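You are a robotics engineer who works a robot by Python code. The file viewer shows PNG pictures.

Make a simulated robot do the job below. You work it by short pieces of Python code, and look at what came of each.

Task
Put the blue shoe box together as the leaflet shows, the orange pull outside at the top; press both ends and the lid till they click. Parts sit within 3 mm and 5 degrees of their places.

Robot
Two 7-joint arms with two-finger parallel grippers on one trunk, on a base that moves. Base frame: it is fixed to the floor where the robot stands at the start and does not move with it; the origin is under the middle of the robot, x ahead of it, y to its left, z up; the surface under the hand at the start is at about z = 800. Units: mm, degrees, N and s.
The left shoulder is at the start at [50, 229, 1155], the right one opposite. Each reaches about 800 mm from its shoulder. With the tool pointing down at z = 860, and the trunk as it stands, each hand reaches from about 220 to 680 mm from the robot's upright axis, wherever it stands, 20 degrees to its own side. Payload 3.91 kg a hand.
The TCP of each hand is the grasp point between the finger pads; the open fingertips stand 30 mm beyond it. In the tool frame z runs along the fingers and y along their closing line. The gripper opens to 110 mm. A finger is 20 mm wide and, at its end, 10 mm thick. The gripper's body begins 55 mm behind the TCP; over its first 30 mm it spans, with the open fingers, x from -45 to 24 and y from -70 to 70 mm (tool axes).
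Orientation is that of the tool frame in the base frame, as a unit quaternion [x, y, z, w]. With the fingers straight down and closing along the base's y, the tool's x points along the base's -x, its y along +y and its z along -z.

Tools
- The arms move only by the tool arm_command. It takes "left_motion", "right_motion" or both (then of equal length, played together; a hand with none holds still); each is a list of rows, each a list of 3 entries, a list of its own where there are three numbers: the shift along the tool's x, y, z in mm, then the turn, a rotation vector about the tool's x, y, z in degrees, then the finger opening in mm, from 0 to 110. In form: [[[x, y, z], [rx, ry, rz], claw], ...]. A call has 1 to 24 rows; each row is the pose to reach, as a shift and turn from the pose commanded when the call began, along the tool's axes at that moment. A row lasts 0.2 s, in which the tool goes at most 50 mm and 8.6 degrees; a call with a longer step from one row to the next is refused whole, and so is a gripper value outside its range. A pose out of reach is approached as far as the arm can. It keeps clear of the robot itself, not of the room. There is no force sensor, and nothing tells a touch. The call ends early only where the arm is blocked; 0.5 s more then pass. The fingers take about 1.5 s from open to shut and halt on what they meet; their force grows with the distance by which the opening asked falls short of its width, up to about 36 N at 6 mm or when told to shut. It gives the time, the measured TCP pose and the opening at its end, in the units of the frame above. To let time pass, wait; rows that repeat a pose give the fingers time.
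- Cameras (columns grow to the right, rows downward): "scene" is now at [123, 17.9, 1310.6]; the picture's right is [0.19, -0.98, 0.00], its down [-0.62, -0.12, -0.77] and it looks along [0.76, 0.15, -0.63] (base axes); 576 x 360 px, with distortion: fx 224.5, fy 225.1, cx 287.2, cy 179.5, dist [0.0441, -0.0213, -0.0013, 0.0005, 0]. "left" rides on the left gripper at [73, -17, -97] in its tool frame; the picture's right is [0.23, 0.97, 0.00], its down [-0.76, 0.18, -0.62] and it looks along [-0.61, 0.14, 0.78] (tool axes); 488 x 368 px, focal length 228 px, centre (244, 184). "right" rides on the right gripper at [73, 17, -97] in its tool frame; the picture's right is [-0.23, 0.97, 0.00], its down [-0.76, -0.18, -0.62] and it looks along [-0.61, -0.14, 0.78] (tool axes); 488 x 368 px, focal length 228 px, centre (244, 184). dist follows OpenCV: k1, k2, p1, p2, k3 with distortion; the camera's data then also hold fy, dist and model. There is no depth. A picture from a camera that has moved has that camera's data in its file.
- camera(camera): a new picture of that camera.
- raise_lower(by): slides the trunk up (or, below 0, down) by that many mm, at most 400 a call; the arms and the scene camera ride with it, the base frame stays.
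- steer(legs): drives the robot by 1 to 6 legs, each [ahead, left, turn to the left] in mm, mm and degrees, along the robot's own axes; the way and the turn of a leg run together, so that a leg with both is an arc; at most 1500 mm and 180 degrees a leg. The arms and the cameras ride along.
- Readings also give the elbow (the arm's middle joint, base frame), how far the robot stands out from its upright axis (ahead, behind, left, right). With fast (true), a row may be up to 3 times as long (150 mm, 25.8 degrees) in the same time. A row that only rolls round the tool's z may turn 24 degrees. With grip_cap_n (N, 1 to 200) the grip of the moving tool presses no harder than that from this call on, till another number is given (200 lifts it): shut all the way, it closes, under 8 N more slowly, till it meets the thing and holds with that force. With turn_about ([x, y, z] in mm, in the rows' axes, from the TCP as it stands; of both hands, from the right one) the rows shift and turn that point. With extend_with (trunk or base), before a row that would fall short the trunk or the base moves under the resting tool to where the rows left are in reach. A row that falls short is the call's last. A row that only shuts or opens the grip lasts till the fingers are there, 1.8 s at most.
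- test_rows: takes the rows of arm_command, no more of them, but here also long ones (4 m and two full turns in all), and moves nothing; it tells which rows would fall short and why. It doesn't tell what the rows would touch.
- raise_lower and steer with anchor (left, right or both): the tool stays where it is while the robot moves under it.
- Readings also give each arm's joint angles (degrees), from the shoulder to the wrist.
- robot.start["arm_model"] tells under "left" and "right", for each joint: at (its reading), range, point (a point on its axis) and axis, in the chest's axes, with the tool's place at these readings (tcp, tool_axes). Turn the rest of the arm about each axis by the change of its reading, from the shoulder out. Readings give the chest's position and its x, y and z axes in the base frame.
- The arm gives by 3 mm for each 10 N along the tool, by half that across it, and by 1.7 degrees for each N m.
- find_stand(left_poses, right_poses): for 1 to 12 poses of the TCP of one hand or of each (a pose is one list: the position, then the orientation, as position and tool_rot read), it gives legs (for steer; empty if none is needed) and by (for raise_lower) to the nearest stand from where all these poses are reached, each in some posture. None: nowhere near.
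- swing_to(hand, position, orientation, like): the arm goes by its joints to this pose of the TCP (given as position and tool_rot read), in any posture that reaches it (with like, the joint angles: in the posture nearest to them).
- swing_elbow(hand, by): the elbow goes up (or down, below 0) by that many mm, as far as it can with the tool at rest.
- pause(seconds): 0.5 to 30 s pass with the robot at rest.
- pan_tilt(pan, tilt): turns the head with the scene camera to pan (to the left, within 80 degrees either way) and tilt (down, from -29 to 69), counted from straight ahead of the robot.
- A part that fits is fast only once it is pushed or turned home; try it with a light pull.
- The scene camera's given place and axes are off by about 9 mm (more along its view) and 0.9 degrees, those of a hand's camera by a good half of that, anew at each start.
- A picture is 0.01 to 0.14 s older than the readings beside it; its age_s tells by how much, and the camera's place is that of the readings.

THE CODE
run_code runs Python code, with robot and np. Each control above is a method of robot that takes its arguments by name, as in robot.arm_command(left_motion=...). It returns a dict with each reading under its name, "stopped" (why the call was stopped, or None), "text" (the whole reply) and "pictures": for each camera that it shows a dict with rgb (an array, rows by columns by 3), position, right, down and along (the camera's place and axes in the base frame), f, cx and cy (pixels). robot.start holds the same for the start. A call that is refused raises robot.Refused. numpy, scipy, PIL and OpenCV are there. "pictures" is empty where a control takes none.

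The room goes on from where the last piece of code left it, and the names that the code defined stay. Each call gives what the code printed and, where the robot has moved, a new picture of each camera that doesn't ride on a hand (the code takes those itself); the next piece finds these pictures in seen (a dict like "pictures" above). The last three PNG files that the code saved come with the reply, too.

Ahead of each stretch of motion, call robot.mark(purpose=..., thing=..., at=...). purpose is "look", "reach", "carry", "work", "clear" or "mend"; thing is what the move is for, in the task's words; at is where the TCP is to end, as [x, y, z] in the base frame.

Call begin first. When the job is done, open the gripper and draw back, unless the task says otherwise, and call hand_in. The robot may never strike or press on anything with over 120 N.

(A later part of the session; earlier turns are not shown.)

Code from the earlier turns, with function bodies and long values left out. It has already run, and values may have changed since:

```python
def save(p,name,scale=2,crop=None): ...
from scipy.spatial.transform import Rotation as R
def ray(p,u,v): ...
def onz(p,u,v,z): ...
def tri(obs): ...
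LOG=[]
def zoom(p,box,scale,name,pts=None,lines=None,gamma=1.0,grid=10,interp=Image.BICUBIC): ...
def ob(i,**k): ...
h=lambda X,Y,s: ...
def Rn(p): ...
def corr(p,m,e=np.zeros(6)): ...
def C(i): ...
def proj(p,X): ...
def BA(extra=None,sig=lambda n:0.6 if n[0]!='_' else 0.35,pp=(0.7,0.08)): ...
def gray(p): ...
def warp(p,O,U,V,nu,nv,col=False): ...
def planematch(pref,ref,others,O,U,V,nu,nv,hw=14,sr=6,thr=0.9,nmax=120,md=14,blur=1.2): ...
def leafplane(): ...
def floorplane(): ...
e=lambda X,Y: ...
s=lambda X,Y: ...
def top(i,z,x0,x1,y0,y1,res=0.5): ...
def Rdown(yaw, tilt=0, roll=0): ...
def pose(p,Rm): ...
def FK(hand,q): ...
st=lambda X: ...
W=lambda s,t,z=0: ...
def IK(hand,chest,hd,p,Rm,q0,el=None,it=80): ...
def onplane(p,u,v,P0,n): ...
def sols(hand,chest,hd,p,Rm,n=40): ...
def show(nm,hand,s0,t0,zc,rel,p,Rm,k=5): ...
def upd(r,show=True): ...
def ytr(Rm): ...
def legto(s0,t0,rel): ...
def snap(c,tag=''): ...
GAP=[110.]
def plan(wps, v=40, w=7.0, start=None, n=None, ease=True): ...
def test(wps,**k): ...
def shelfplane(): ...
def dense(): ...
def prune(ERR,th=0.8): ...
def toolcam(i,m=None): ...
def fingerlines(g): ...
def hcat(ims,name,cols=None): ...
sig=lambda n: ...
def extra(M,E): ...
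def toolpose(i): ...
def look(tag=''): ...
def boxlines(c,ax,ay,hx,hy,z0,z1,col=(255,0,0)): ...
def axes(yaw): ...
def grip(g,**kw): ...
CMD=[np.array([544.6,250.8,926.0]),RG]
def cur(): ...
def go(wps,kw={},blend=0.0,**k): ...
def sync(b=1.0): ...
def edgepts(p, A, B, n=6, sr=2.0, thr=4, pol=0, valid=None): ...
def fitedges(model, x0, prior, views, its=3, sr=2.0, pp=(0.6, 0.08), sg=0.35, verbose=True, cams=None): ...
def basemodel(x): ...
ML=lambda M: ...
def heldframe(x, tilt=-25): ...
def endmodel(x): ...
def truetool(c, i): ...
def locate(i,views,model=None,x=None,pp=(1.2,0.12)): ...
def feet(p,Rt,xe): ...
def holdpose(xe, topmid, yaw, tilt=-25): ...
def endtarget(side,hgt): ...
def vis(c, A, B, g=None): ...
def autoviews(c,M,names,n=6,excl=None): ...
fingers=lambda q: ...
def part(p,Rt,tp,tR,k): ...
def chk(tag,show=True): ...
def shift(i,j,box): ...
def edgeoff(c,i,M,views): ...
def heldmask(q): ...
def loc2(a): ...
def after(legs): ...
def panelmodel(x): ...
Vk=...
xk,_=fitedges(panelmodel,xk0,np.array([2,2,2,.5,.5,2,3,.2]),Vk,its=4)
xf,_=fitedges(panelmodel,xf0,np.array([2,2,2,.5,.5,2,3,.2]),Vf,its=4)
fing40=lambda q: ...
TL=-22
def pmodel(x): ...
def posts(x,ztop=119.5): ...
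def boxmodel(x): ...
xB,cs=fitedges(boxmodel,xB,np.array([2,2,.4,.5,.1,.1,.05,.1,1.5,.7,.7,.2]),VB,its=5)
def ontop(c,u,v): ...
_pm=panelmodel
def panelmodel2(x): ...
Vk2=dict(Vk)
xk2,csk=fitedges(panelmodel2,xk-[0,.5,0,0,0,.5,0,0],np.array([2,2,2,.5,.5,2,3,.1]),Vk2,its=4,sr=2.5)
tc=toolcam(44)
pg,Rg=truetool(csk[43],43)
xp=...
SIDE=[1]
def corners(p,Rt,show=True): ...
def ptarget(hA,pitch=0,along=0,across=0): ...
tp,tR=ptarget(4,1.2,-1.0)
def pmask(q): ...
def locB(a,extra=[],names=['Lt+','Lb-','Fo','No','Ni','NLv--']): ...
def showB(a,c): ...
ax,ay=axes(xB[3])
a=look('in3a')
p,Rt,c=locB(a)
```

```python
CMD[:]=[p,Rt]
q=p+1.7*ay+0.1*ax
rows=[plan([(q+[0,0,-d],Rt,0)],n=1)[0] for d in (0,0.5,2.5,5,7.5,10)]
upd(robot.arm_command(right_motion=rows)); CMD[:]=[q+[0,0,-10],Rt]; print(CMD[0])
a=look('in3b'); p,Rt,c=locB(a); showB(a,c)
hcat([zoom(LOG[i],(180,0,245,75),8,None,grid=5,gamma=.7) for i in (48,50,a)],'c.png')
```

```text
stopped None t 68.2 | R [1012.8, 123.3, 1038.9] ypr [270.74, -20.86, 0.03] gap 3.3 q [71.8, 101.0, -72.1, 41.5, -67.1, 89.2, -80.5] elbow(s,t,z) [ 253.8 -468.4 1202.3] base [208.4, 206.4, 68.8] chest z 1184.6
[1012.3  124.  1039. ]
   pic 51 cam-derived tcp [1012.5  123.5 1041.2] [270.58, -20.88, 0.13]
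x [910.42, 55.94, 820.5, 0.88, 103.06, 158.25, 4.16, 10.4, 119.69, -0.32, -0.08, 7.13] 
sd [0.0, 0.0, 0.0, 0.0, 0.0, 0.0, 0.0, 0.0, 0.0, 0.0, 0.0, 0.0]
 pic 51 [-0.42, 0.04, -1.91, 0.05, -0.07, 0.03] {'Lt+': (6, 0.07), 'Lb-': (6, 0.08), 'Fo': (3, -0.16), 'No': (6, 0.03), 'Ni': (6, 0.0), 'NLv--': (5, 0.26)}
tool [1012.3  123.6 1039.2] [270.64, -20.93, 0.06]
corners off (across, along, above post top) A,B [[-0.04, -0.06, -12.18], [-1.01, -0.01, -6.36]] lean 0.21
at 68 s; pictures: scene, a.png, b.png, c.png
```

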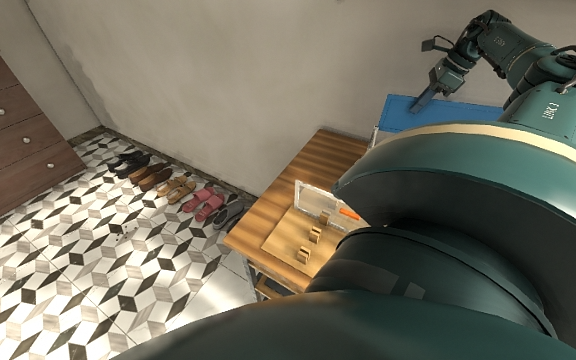

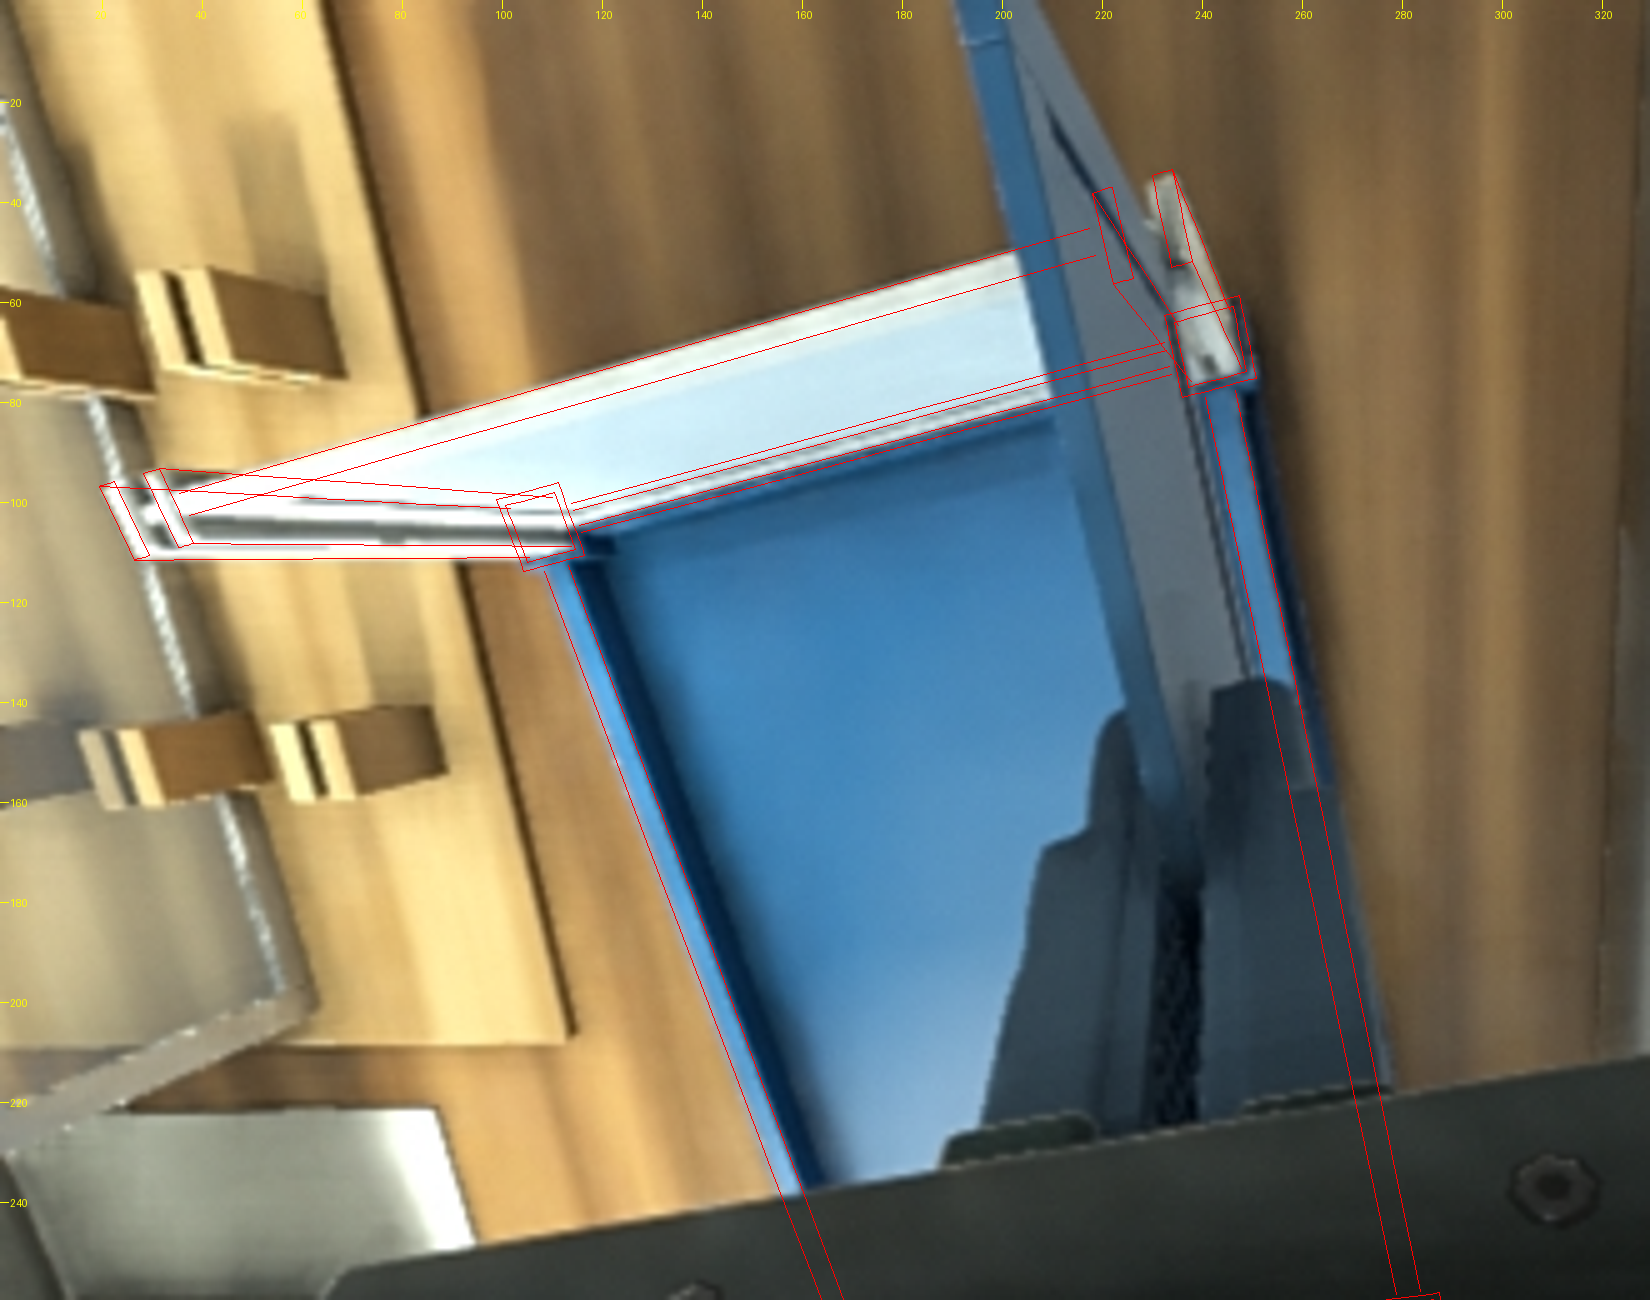

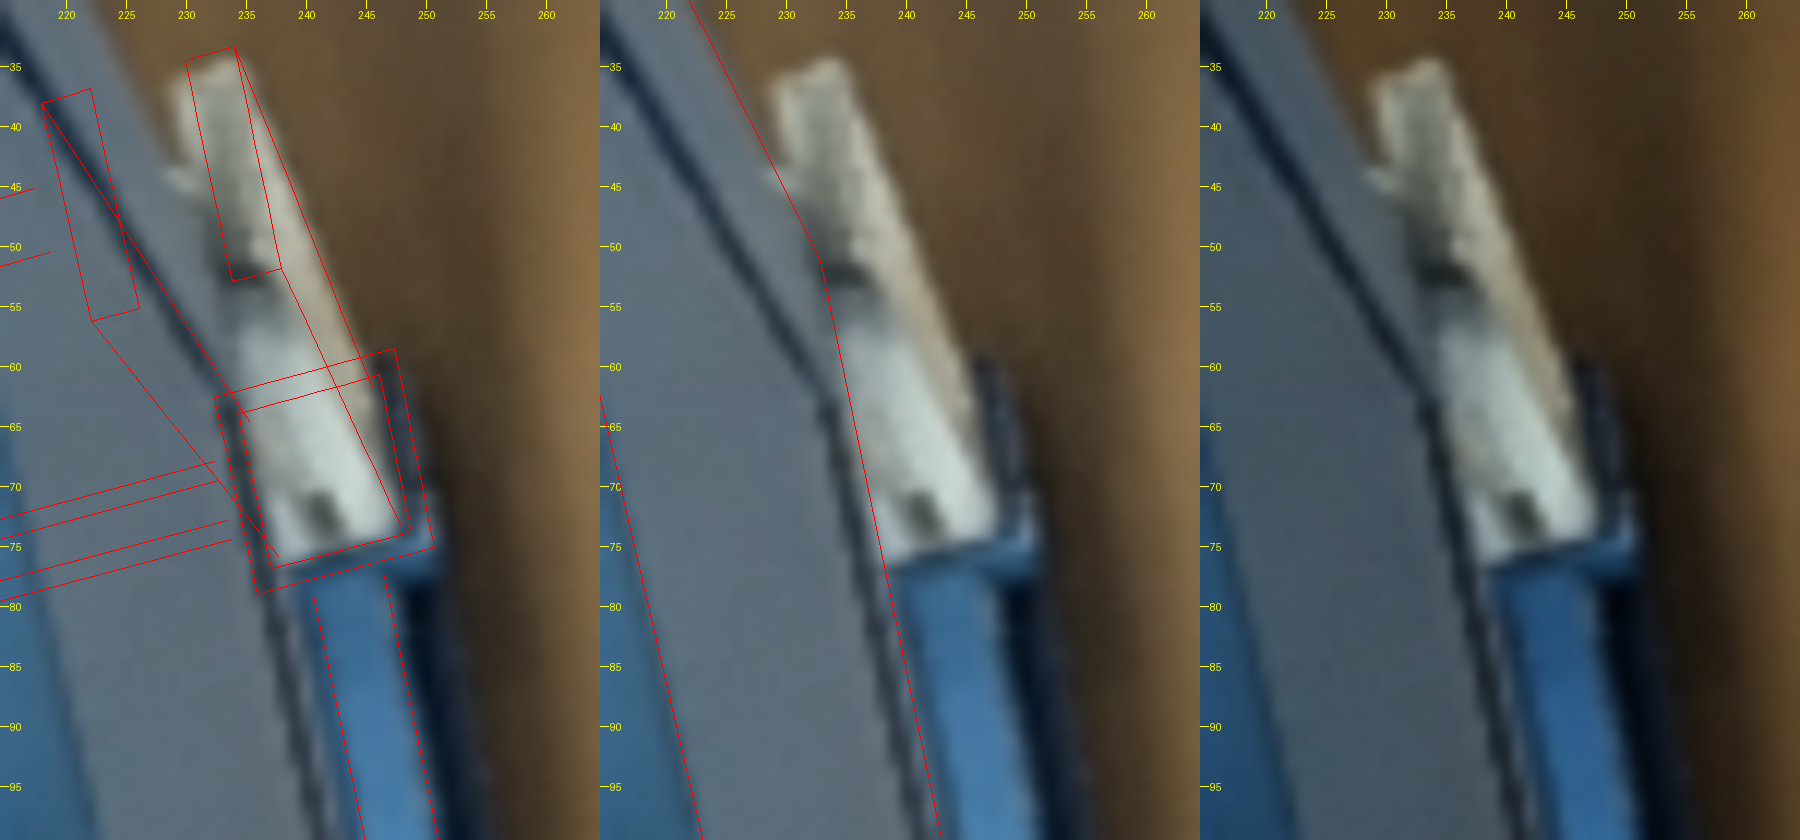

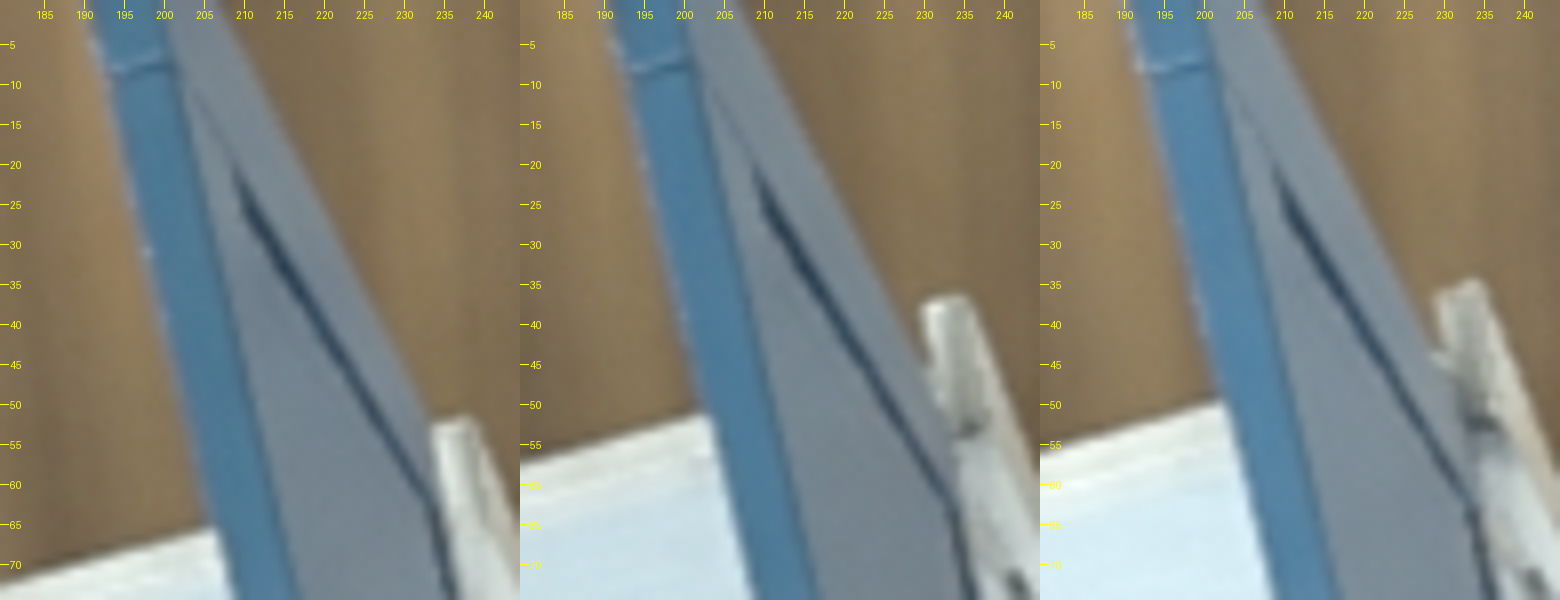

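```python
CMD[:]=[p,Rt]
robot.mark(purpose='work',thing='blue back panel',at=[1012.5,121.5,930])
t1=ptarget(-22,0.2,0,0); t2=ptarget(-60,0,0,0)
go([(*t1,0),(*t2,0)],v=8); a=look('in3c'); p,Rt,c=locB(a); showB(a,c)
```

```text
stopped None t 70.1 | R [1013.7, 122.7, 990.4] ypr [271.1, -21.6, -0.13] gap 3.4 q [71.8, 100.4, -86.0, 41.2, -55.7, 80.9, -85.1] elbow(s,t,z) [ 259.6 -470.1 1197.3] base [208.4, 206.4, 68.8] chest z 1184.6
   rows 8 off [1.5 1.1 0.7] [-0.4, 0.03, 0.21]
   pic 52 cam-derived tcp [1013.9  123.7  989.6] [271.15, -21.64, -0.15]
x [910.42, 55.94, 820.5, 0.88, 103.06, 158.25, 4.16, 10.4, 119.69, -0.32, -0.08, 7.13] 
sd [0.0, 0.0, 0.0, 0.0, 0.0, 0.0, 0.0, 0.0, 0.0, 0.0, 0.0, 0.0]
 pic 52 [-1.76, -0.05, -0.5, -0.07, 0.09, -0.06] {'Lt+': (6, 0.01), 'Lb-': (6, 0.08), 'Fo': (3, -0.32), 'No': (6, -0.01), 'Ni': (6, 0.03), 'NLv--': (5, 0.3)}
tool [1011.9  123.5  989.1] [271.05, -21.58, -0.06]
corners off (across, along, above post top) A,B [[-0.74, 1.11, -61.26], [0.27, 1.12, -58.95]] lean 0.09
at 70 s; pictures: scene, a.png, b.png
```

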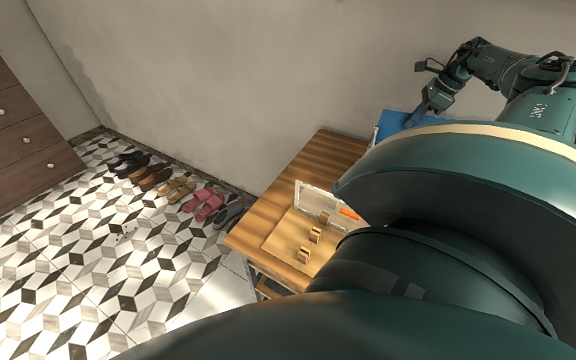

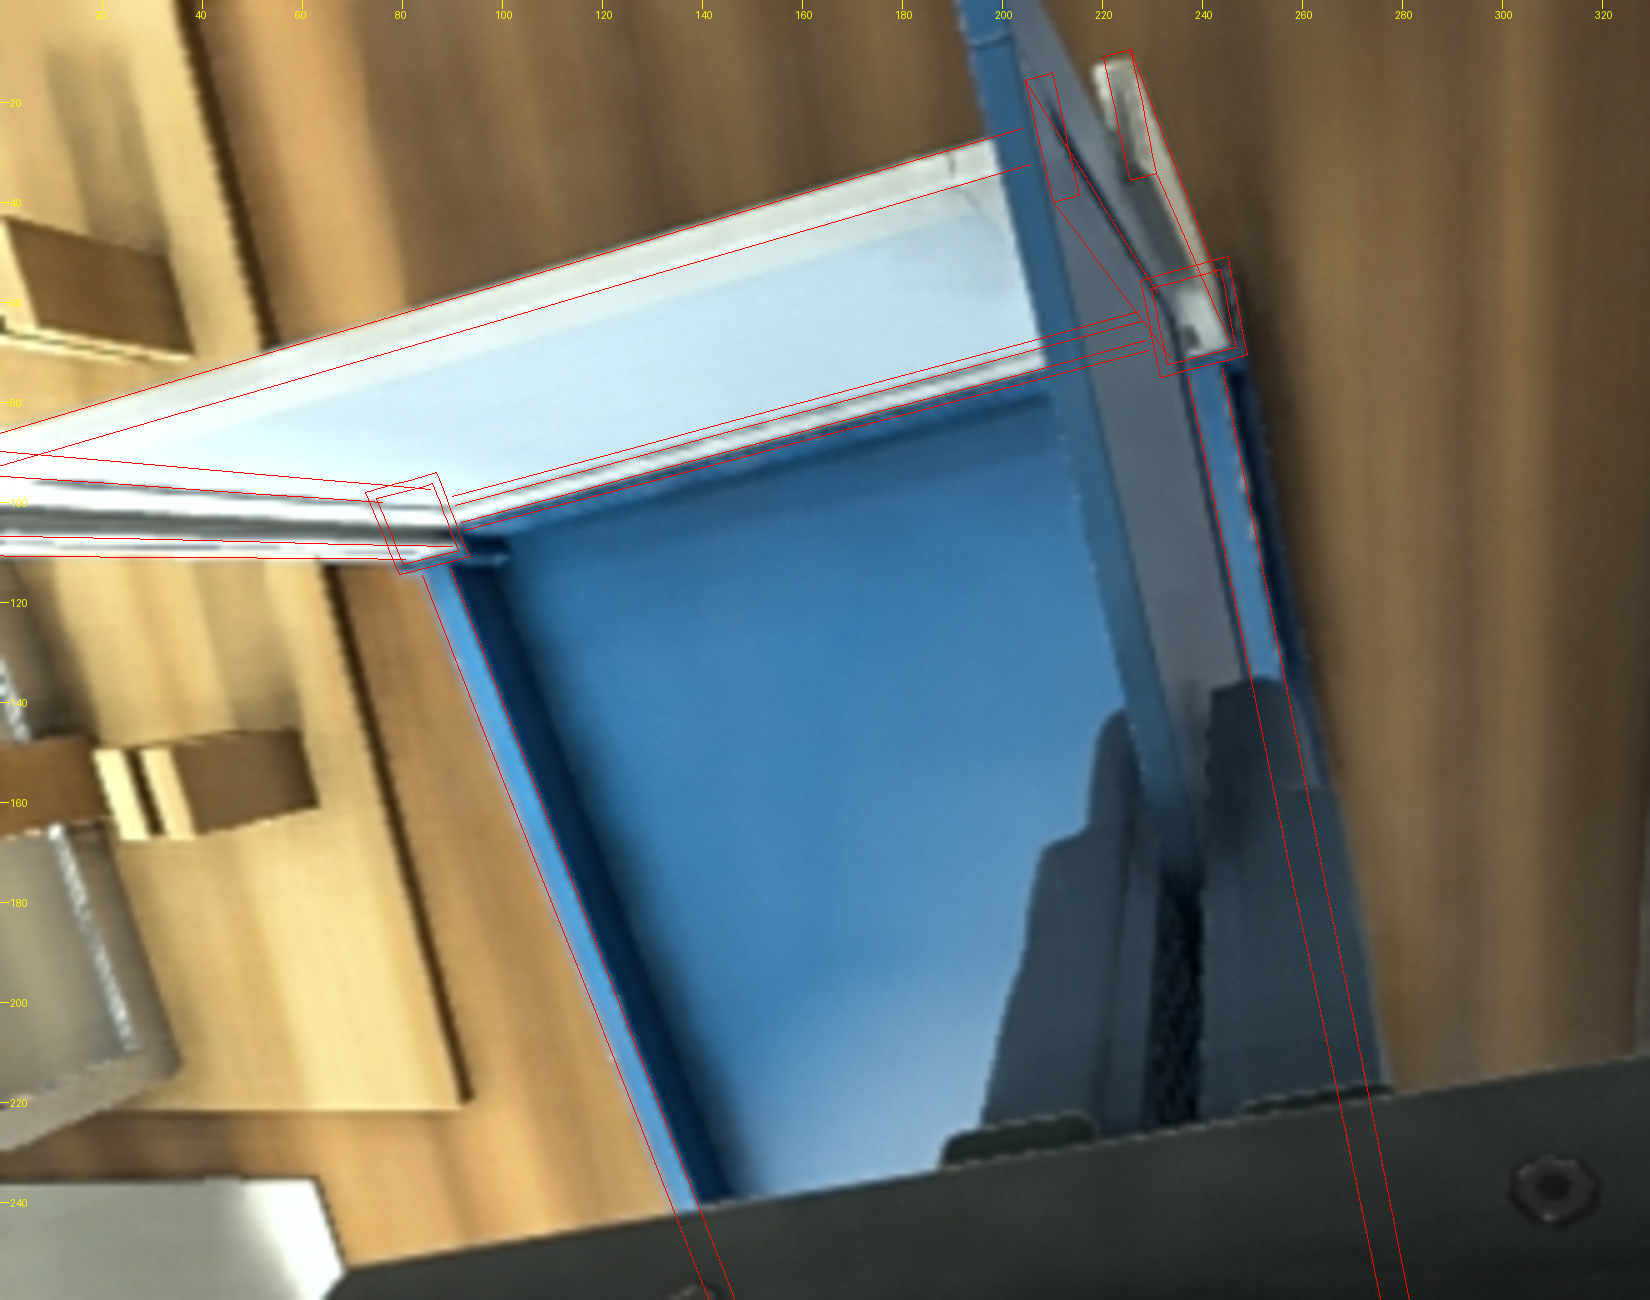

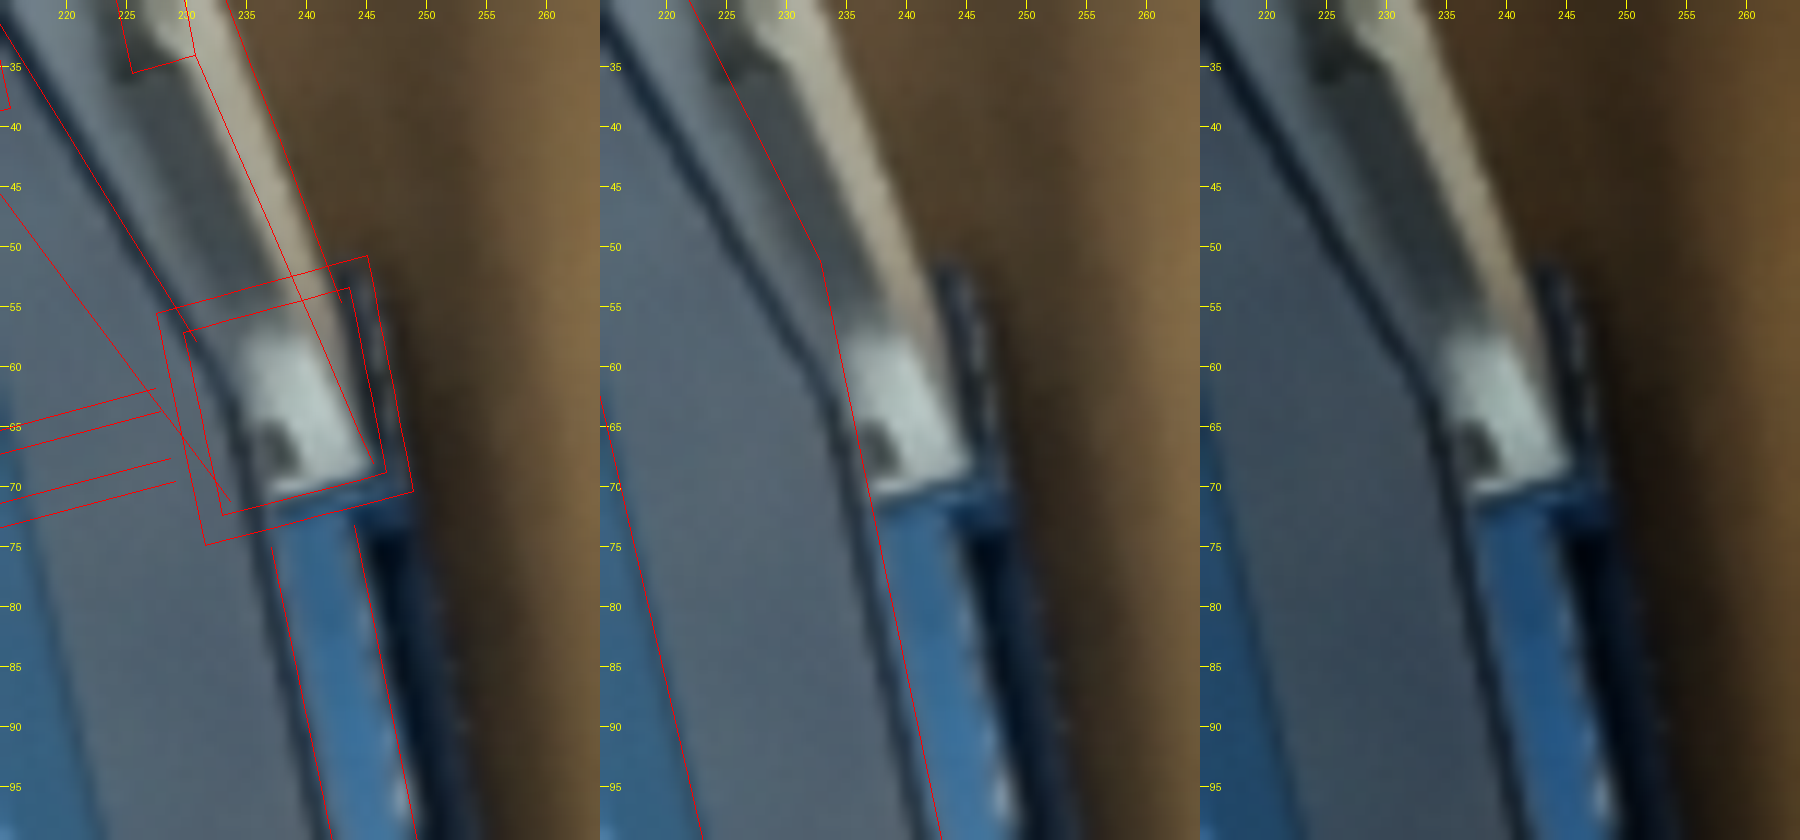

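```python
CMD[:]=[p,Rt]
t2=ptarget(-122.5,0,0.2,-0.3); print(t2[0])
go([(*t2,0)],v=9); a=look('in3d'); p,Rt,c=locB(a); showB(a,c)
hcat([zoom(LOG[i],(170,0,255,85),8,None,grid=5,gamma=.7) for i in (52,a)],'b.png')
```

```text
[1011.9  121.8  927.2]
stopped None t 72.1 | R [1010.9, 120.9, 929.9] ypr [271.15, -22.19, -0.39] gap 3.3 q [70.7, 96.9, -103.5, 37.9, -38.7, 72.0, -93.0] elbow(s,t,z) [ 266.9 -453.2 1186.9] base [208.3, 206.4, 68.8] chest z 1184.7
   rows 8 off [-1.  -0.9  2.7] [0.19, -0.21, 0.16]
   pic 53 cam-derived tcp [1012.1  120.5  929.8] [270.96, -22.05, -0.35]
x [910.42, 55.94, 820.5, 0.88, 103.06, 158.25, 4.16, 10.4, 119.69, -0.32, -0.08, 7.13] 
sd [0.0, 0.0, 0.0, 0.0, 0.0, 0.0, 0.0, 0.0, 0.0, 0.0, 0.0, 0.0]
 pic 53 [0.24, 1.13, -0.2, 0.08, -0.03, -0.0] {'Lt+': (3, 0.01), 'Lb-': (6, -0.04), 'No': (6, -0.05), 'Ni': (6, 0.06), 'NLv--': (2, -0.45)}
tool [1012.4  121.8  929.5] [270.97, -22.13, -0.38]
corners off (across, along, above post top) A,B [[0.62, 0.45, -119.97], [0.53, 0.45, -120.66]] lean -0.2
at 72 s; pictures: scene, a.png, b.png
```

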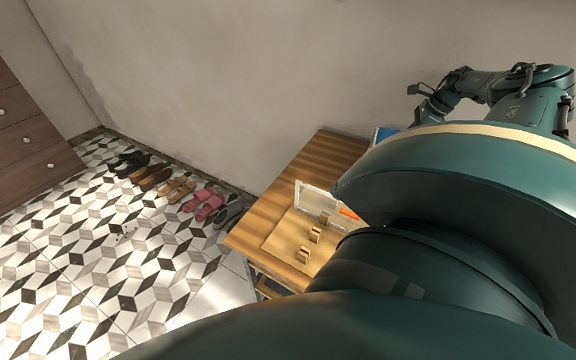

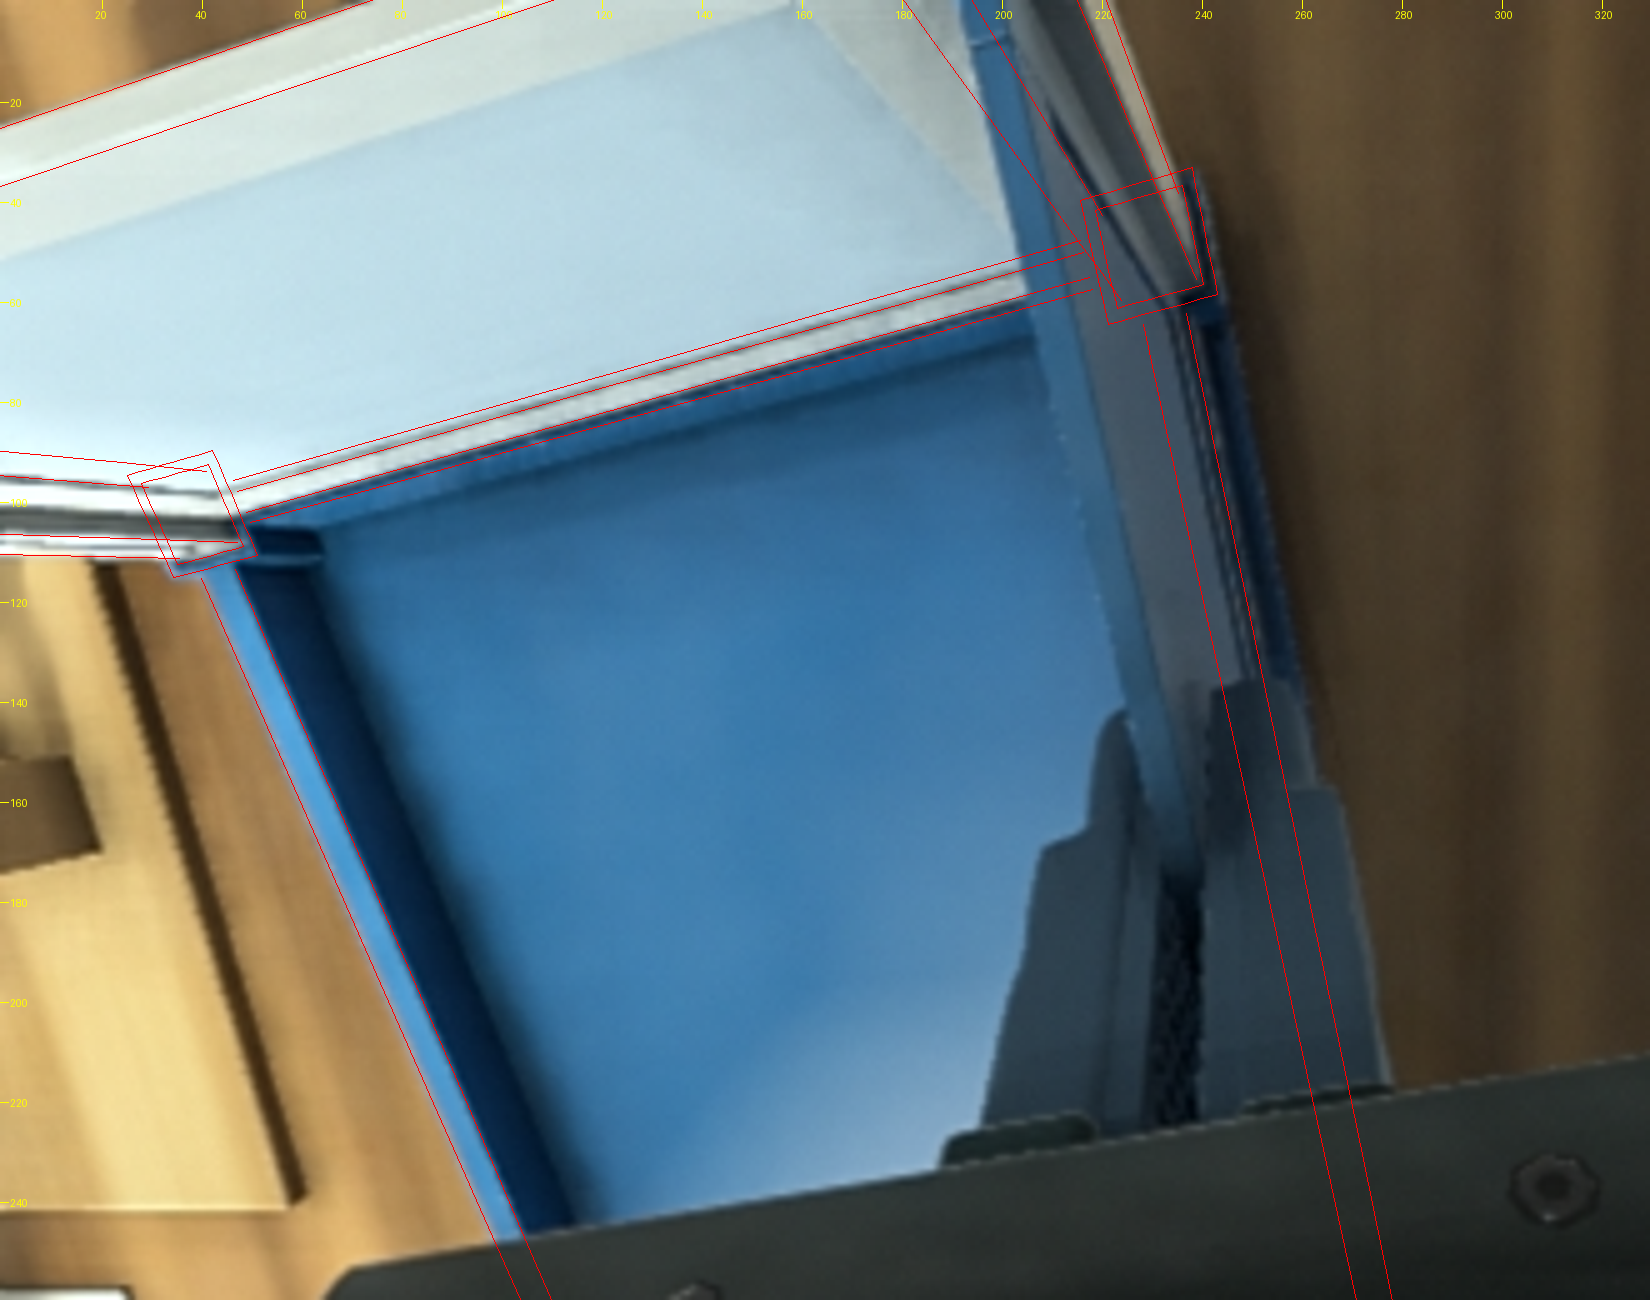

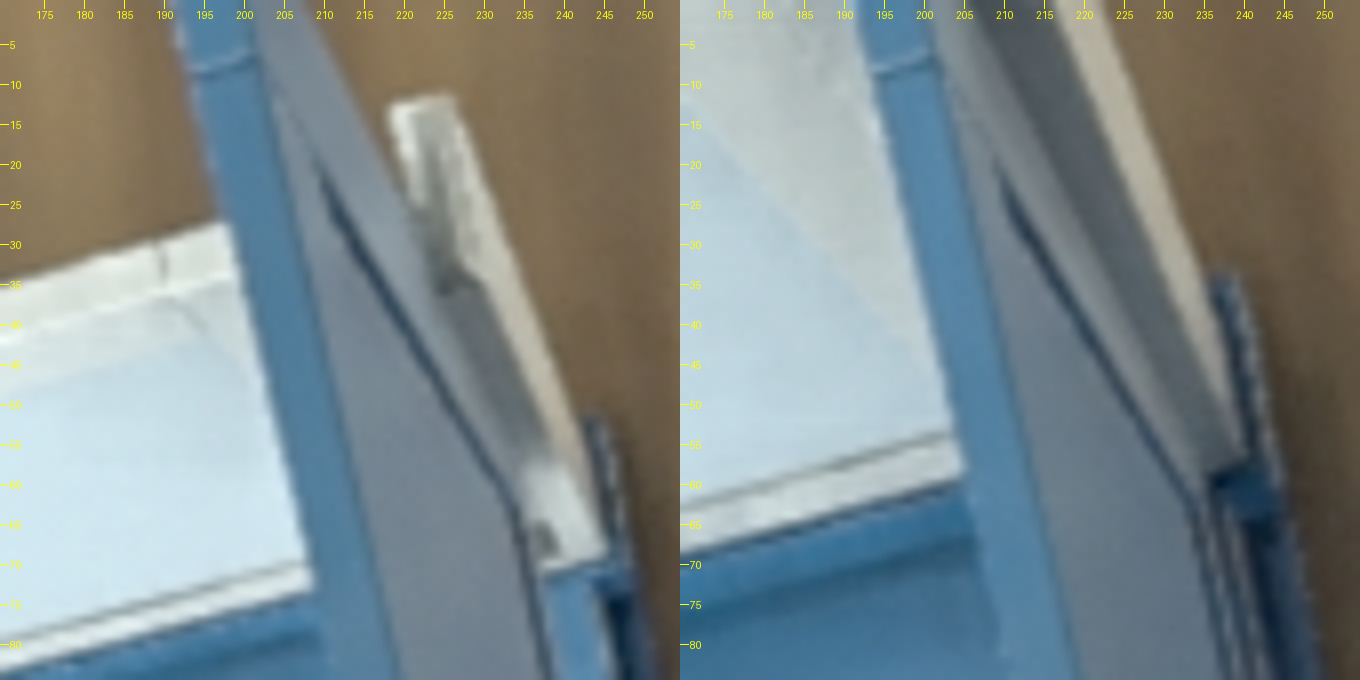

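```python
robot.mark(purpose='clear',thing='blue back panel',at=[1012,122,1020])
rows=[plan([(CMD[0]+[0,0,2],CMD[1],26)],n=1)[0]]; rows[0][2]=26
upd(robot.arm_command(right_motion=rows+[rows[0]])); GAP[0]=26; CMD[0]=CMD[0]+[0,0,2]
r=upd(robot.raise_lower(by=90)); a=look('after3'); sync(1)
zoom(C(a),(0,0,330,260),5,'a.png',lines=ML(boxmodel(xB)),grid=20)
robot.mark(purpose='reach',thing='front panel with the orange pull',at=[682,296,917])
go([([830,210,1030],Rdown(265,TL),30)],blend=.6); b=look('to4')
zoom(C(b),(0,0,488,260),3,'b.png',lines=ML(boxmodel(xB))+ML(panelmodel(xf)),grid=20)
```

```text
stopped None t 72.7 | R [1012.0, 120.3, 929.6] ypr [271.1, -22.43, -0.14] gap 26.3 q [70.8, 96.8, -103.6, 37.6, -38.2, 72.3, -93.3] elbow(s,t,z) [ 265.9 -452.7 1186.3] base [208.4, 206.4, 68.8] chest z 1184.6
stopped None t 74.4 | R [1012.6, 120.6, 1020.4] ypr [270.95, -22.51, -0.19] gap 26.3 q [75.2, 96.7, -107.0, 37.2, -39.2, 72.6, -93.2] elbow(s,t,z) [ 263.4 -450.2 1275.8] base [208.4, 206.4, 68.8] chest z 1276.1
   pic 54 cam-derived tcp [1013.6  120.8 1020. ] [271.0, -22.54, -0.19]
CMD [1013.1  120.7 1020.2] [270.98, -22.53, -0.19]
stopped None t 76.3 | R [830.3, 208.0, 1028.7] ypr [265.0, -21.88, -0.19] gap 30.1 q [62.7, 123.5, -92.5, 108.1, -65.7, 44.1, -44.3] elbow(s,t,z) [ 201.  -562.1 1349.7] base [208.4, 206.4, 68.8] chest z 1277.9
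   rows 7 off [ 0.3 -2.  -1.3] [-0.14, -0.16, -0.07]
   pic 55 cam-derived tcp [ 829.8  208.9 1029.4] [264.92, -21.82, -0.08]
at 76 s; pictures: scene, a.png, b.png
```

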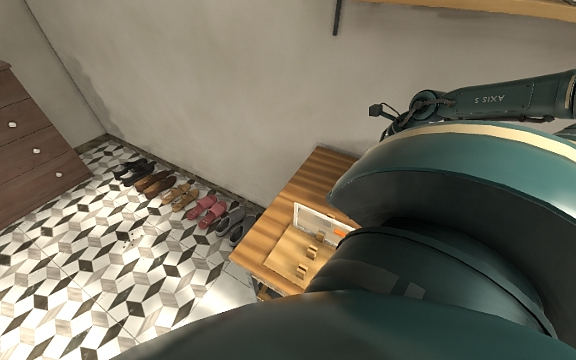

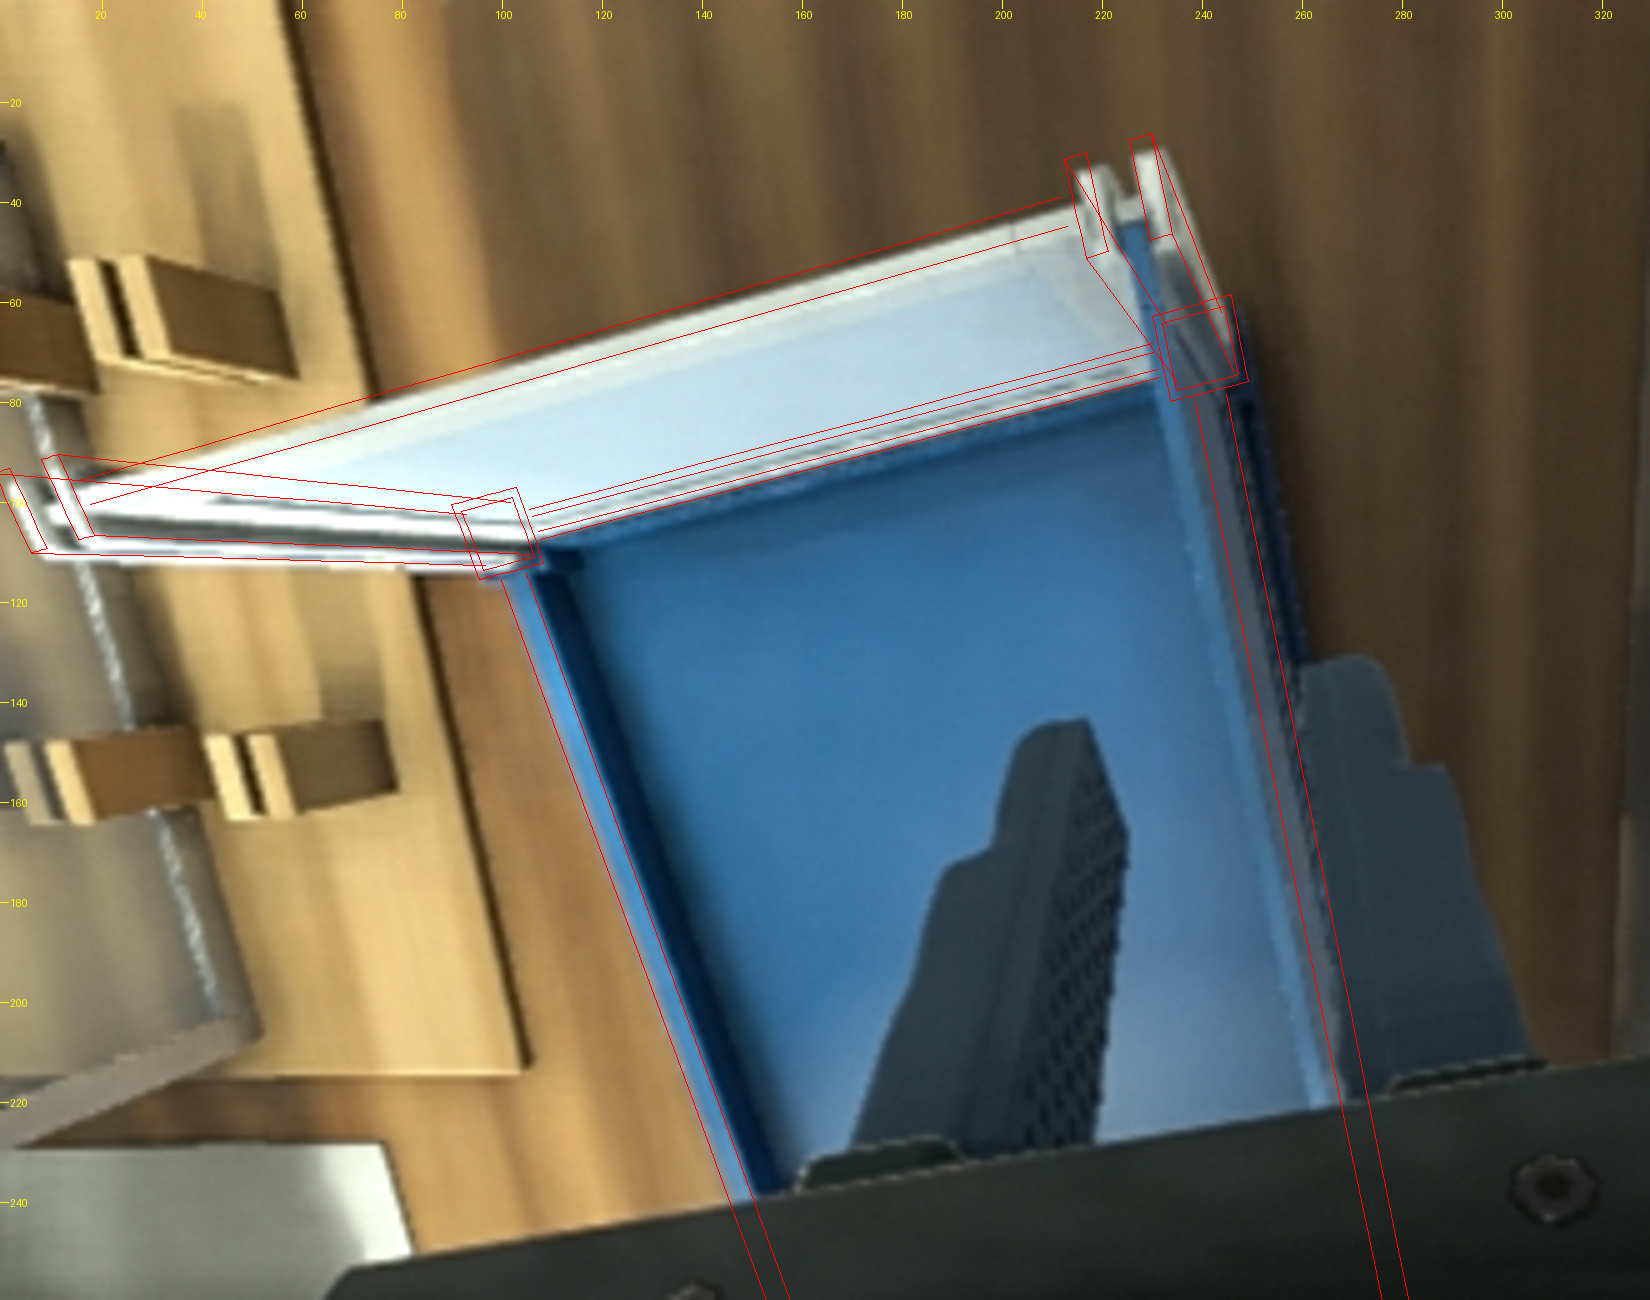

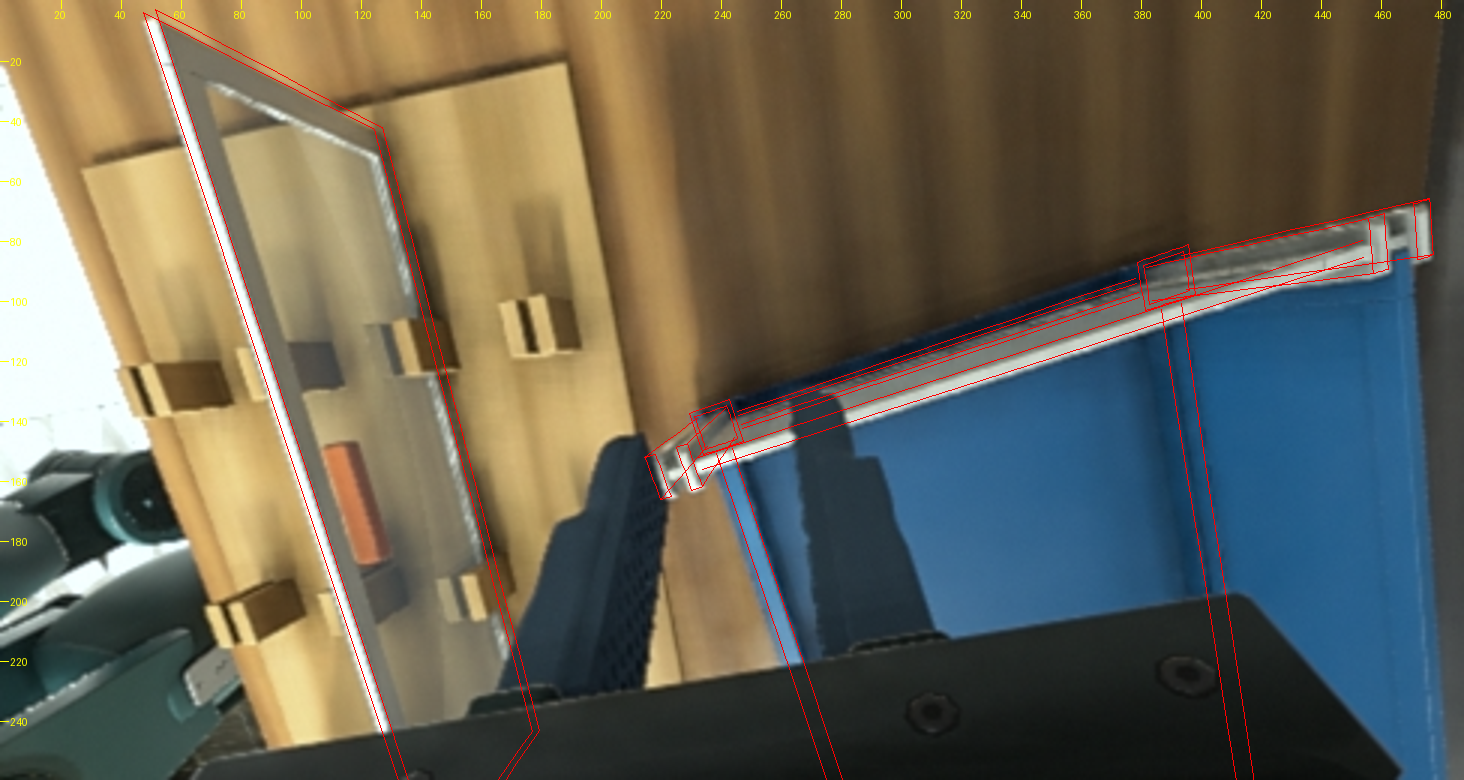

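```python
def lidmodel(x):
    cx,cy,zt,yaw,hl,hw,Hh,gl,gw,sk=x; ax,ay=axes(yaw); c=np.array([cx,cy,zt]); Z=np.array([0,0,1.]); Pn=lambda a,b,z:c+a*ax+b*ay+z*Z
    return dict(far=(Pn(hl,hw,0),Pn(hl,-hw,0)),near=(Pn(-hl,hw,0),Pn(-hl,-hw,0)),left=(Pn(hl,hw,0),Pn(-hl,hw,0)),right=(Pn(hl,-hw,0),Pn(-hl,-hw,0)),leftb=(Pn(hl,hw,-sk),Pn(-hl,hw,-sk)),
      hfar=(Pn(gl,gw,Hh),Pn(gl,-gw,Hh)),hnear=(Pn(-gl,gw,Hh),Pn(-gl,-gw,Hh)),hleft=(Pn(gl,gw,Hh),Pn(-gl,gw,Hh)),hright=(Pn(gl,-gw,Hh),Pn(-gl,-gw,Hh)),hleftb=(Pn(gl,gw,0),Pn(-gl,gw,0)),hvf=(Pn(gl,gw,Hh),Pn(gl,gw,0)),hvn=(Pn(-gl,gw,Hh),Pn(-gl,gw,0)))
print('corner',tri([(C(34),374.3,32.3),(C(35),352.7,27),(C(41),406,44.7),(C(8),216.5,224.5),(C(6),384,176.8)]))
print('handle far right top',tri([(C(34),463.5,127.7),(C(35),469.3,142.7),(C(41),473,163.5)]))
print('handle near right top',tri([(C(34),452.5,184.5),(C(35),457,211.7),(C(41),447.5,218.5),(C(5),185.5,196)]))
print('handle near left bottom',tri([(C(34),432.5,180),(C(35),432.5,205),(C(41),430,211)]))
xl0=np.array([830,-309,812,-9,171,116,28,36,6,12])
hcat([zoom(C(34),(330,10,488,230),4,None,lines=ML(lidmodel(xl0)),grid=20),zoom(C(41),(330,10,488,230),4,None,lines=ML(lidmodel(xl0)),grid=20),zoom(C(8),(70,110,228,250),4,None,lines=ML(lidmodel(xl0)),grid=20)],'a.png')
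```

```text
corner (array([1023.8, -226.1,  812.5]), [0.8, 0.8, 0.9, 1.4, 1.2])
handle far right top (array([ 877.4, -325. ,  836.7]), [0.6, 0.6, 1.2])
handle near right top (array([ 795.4, -319.2,  827.5]), [1.8, 1.5, 1.5, 2.2])
handle near left bottom (array([ 804.5, -297.1,  822.3]), [0.4, 0.2, 0.2])
at 76 s; pictures: a.png
```

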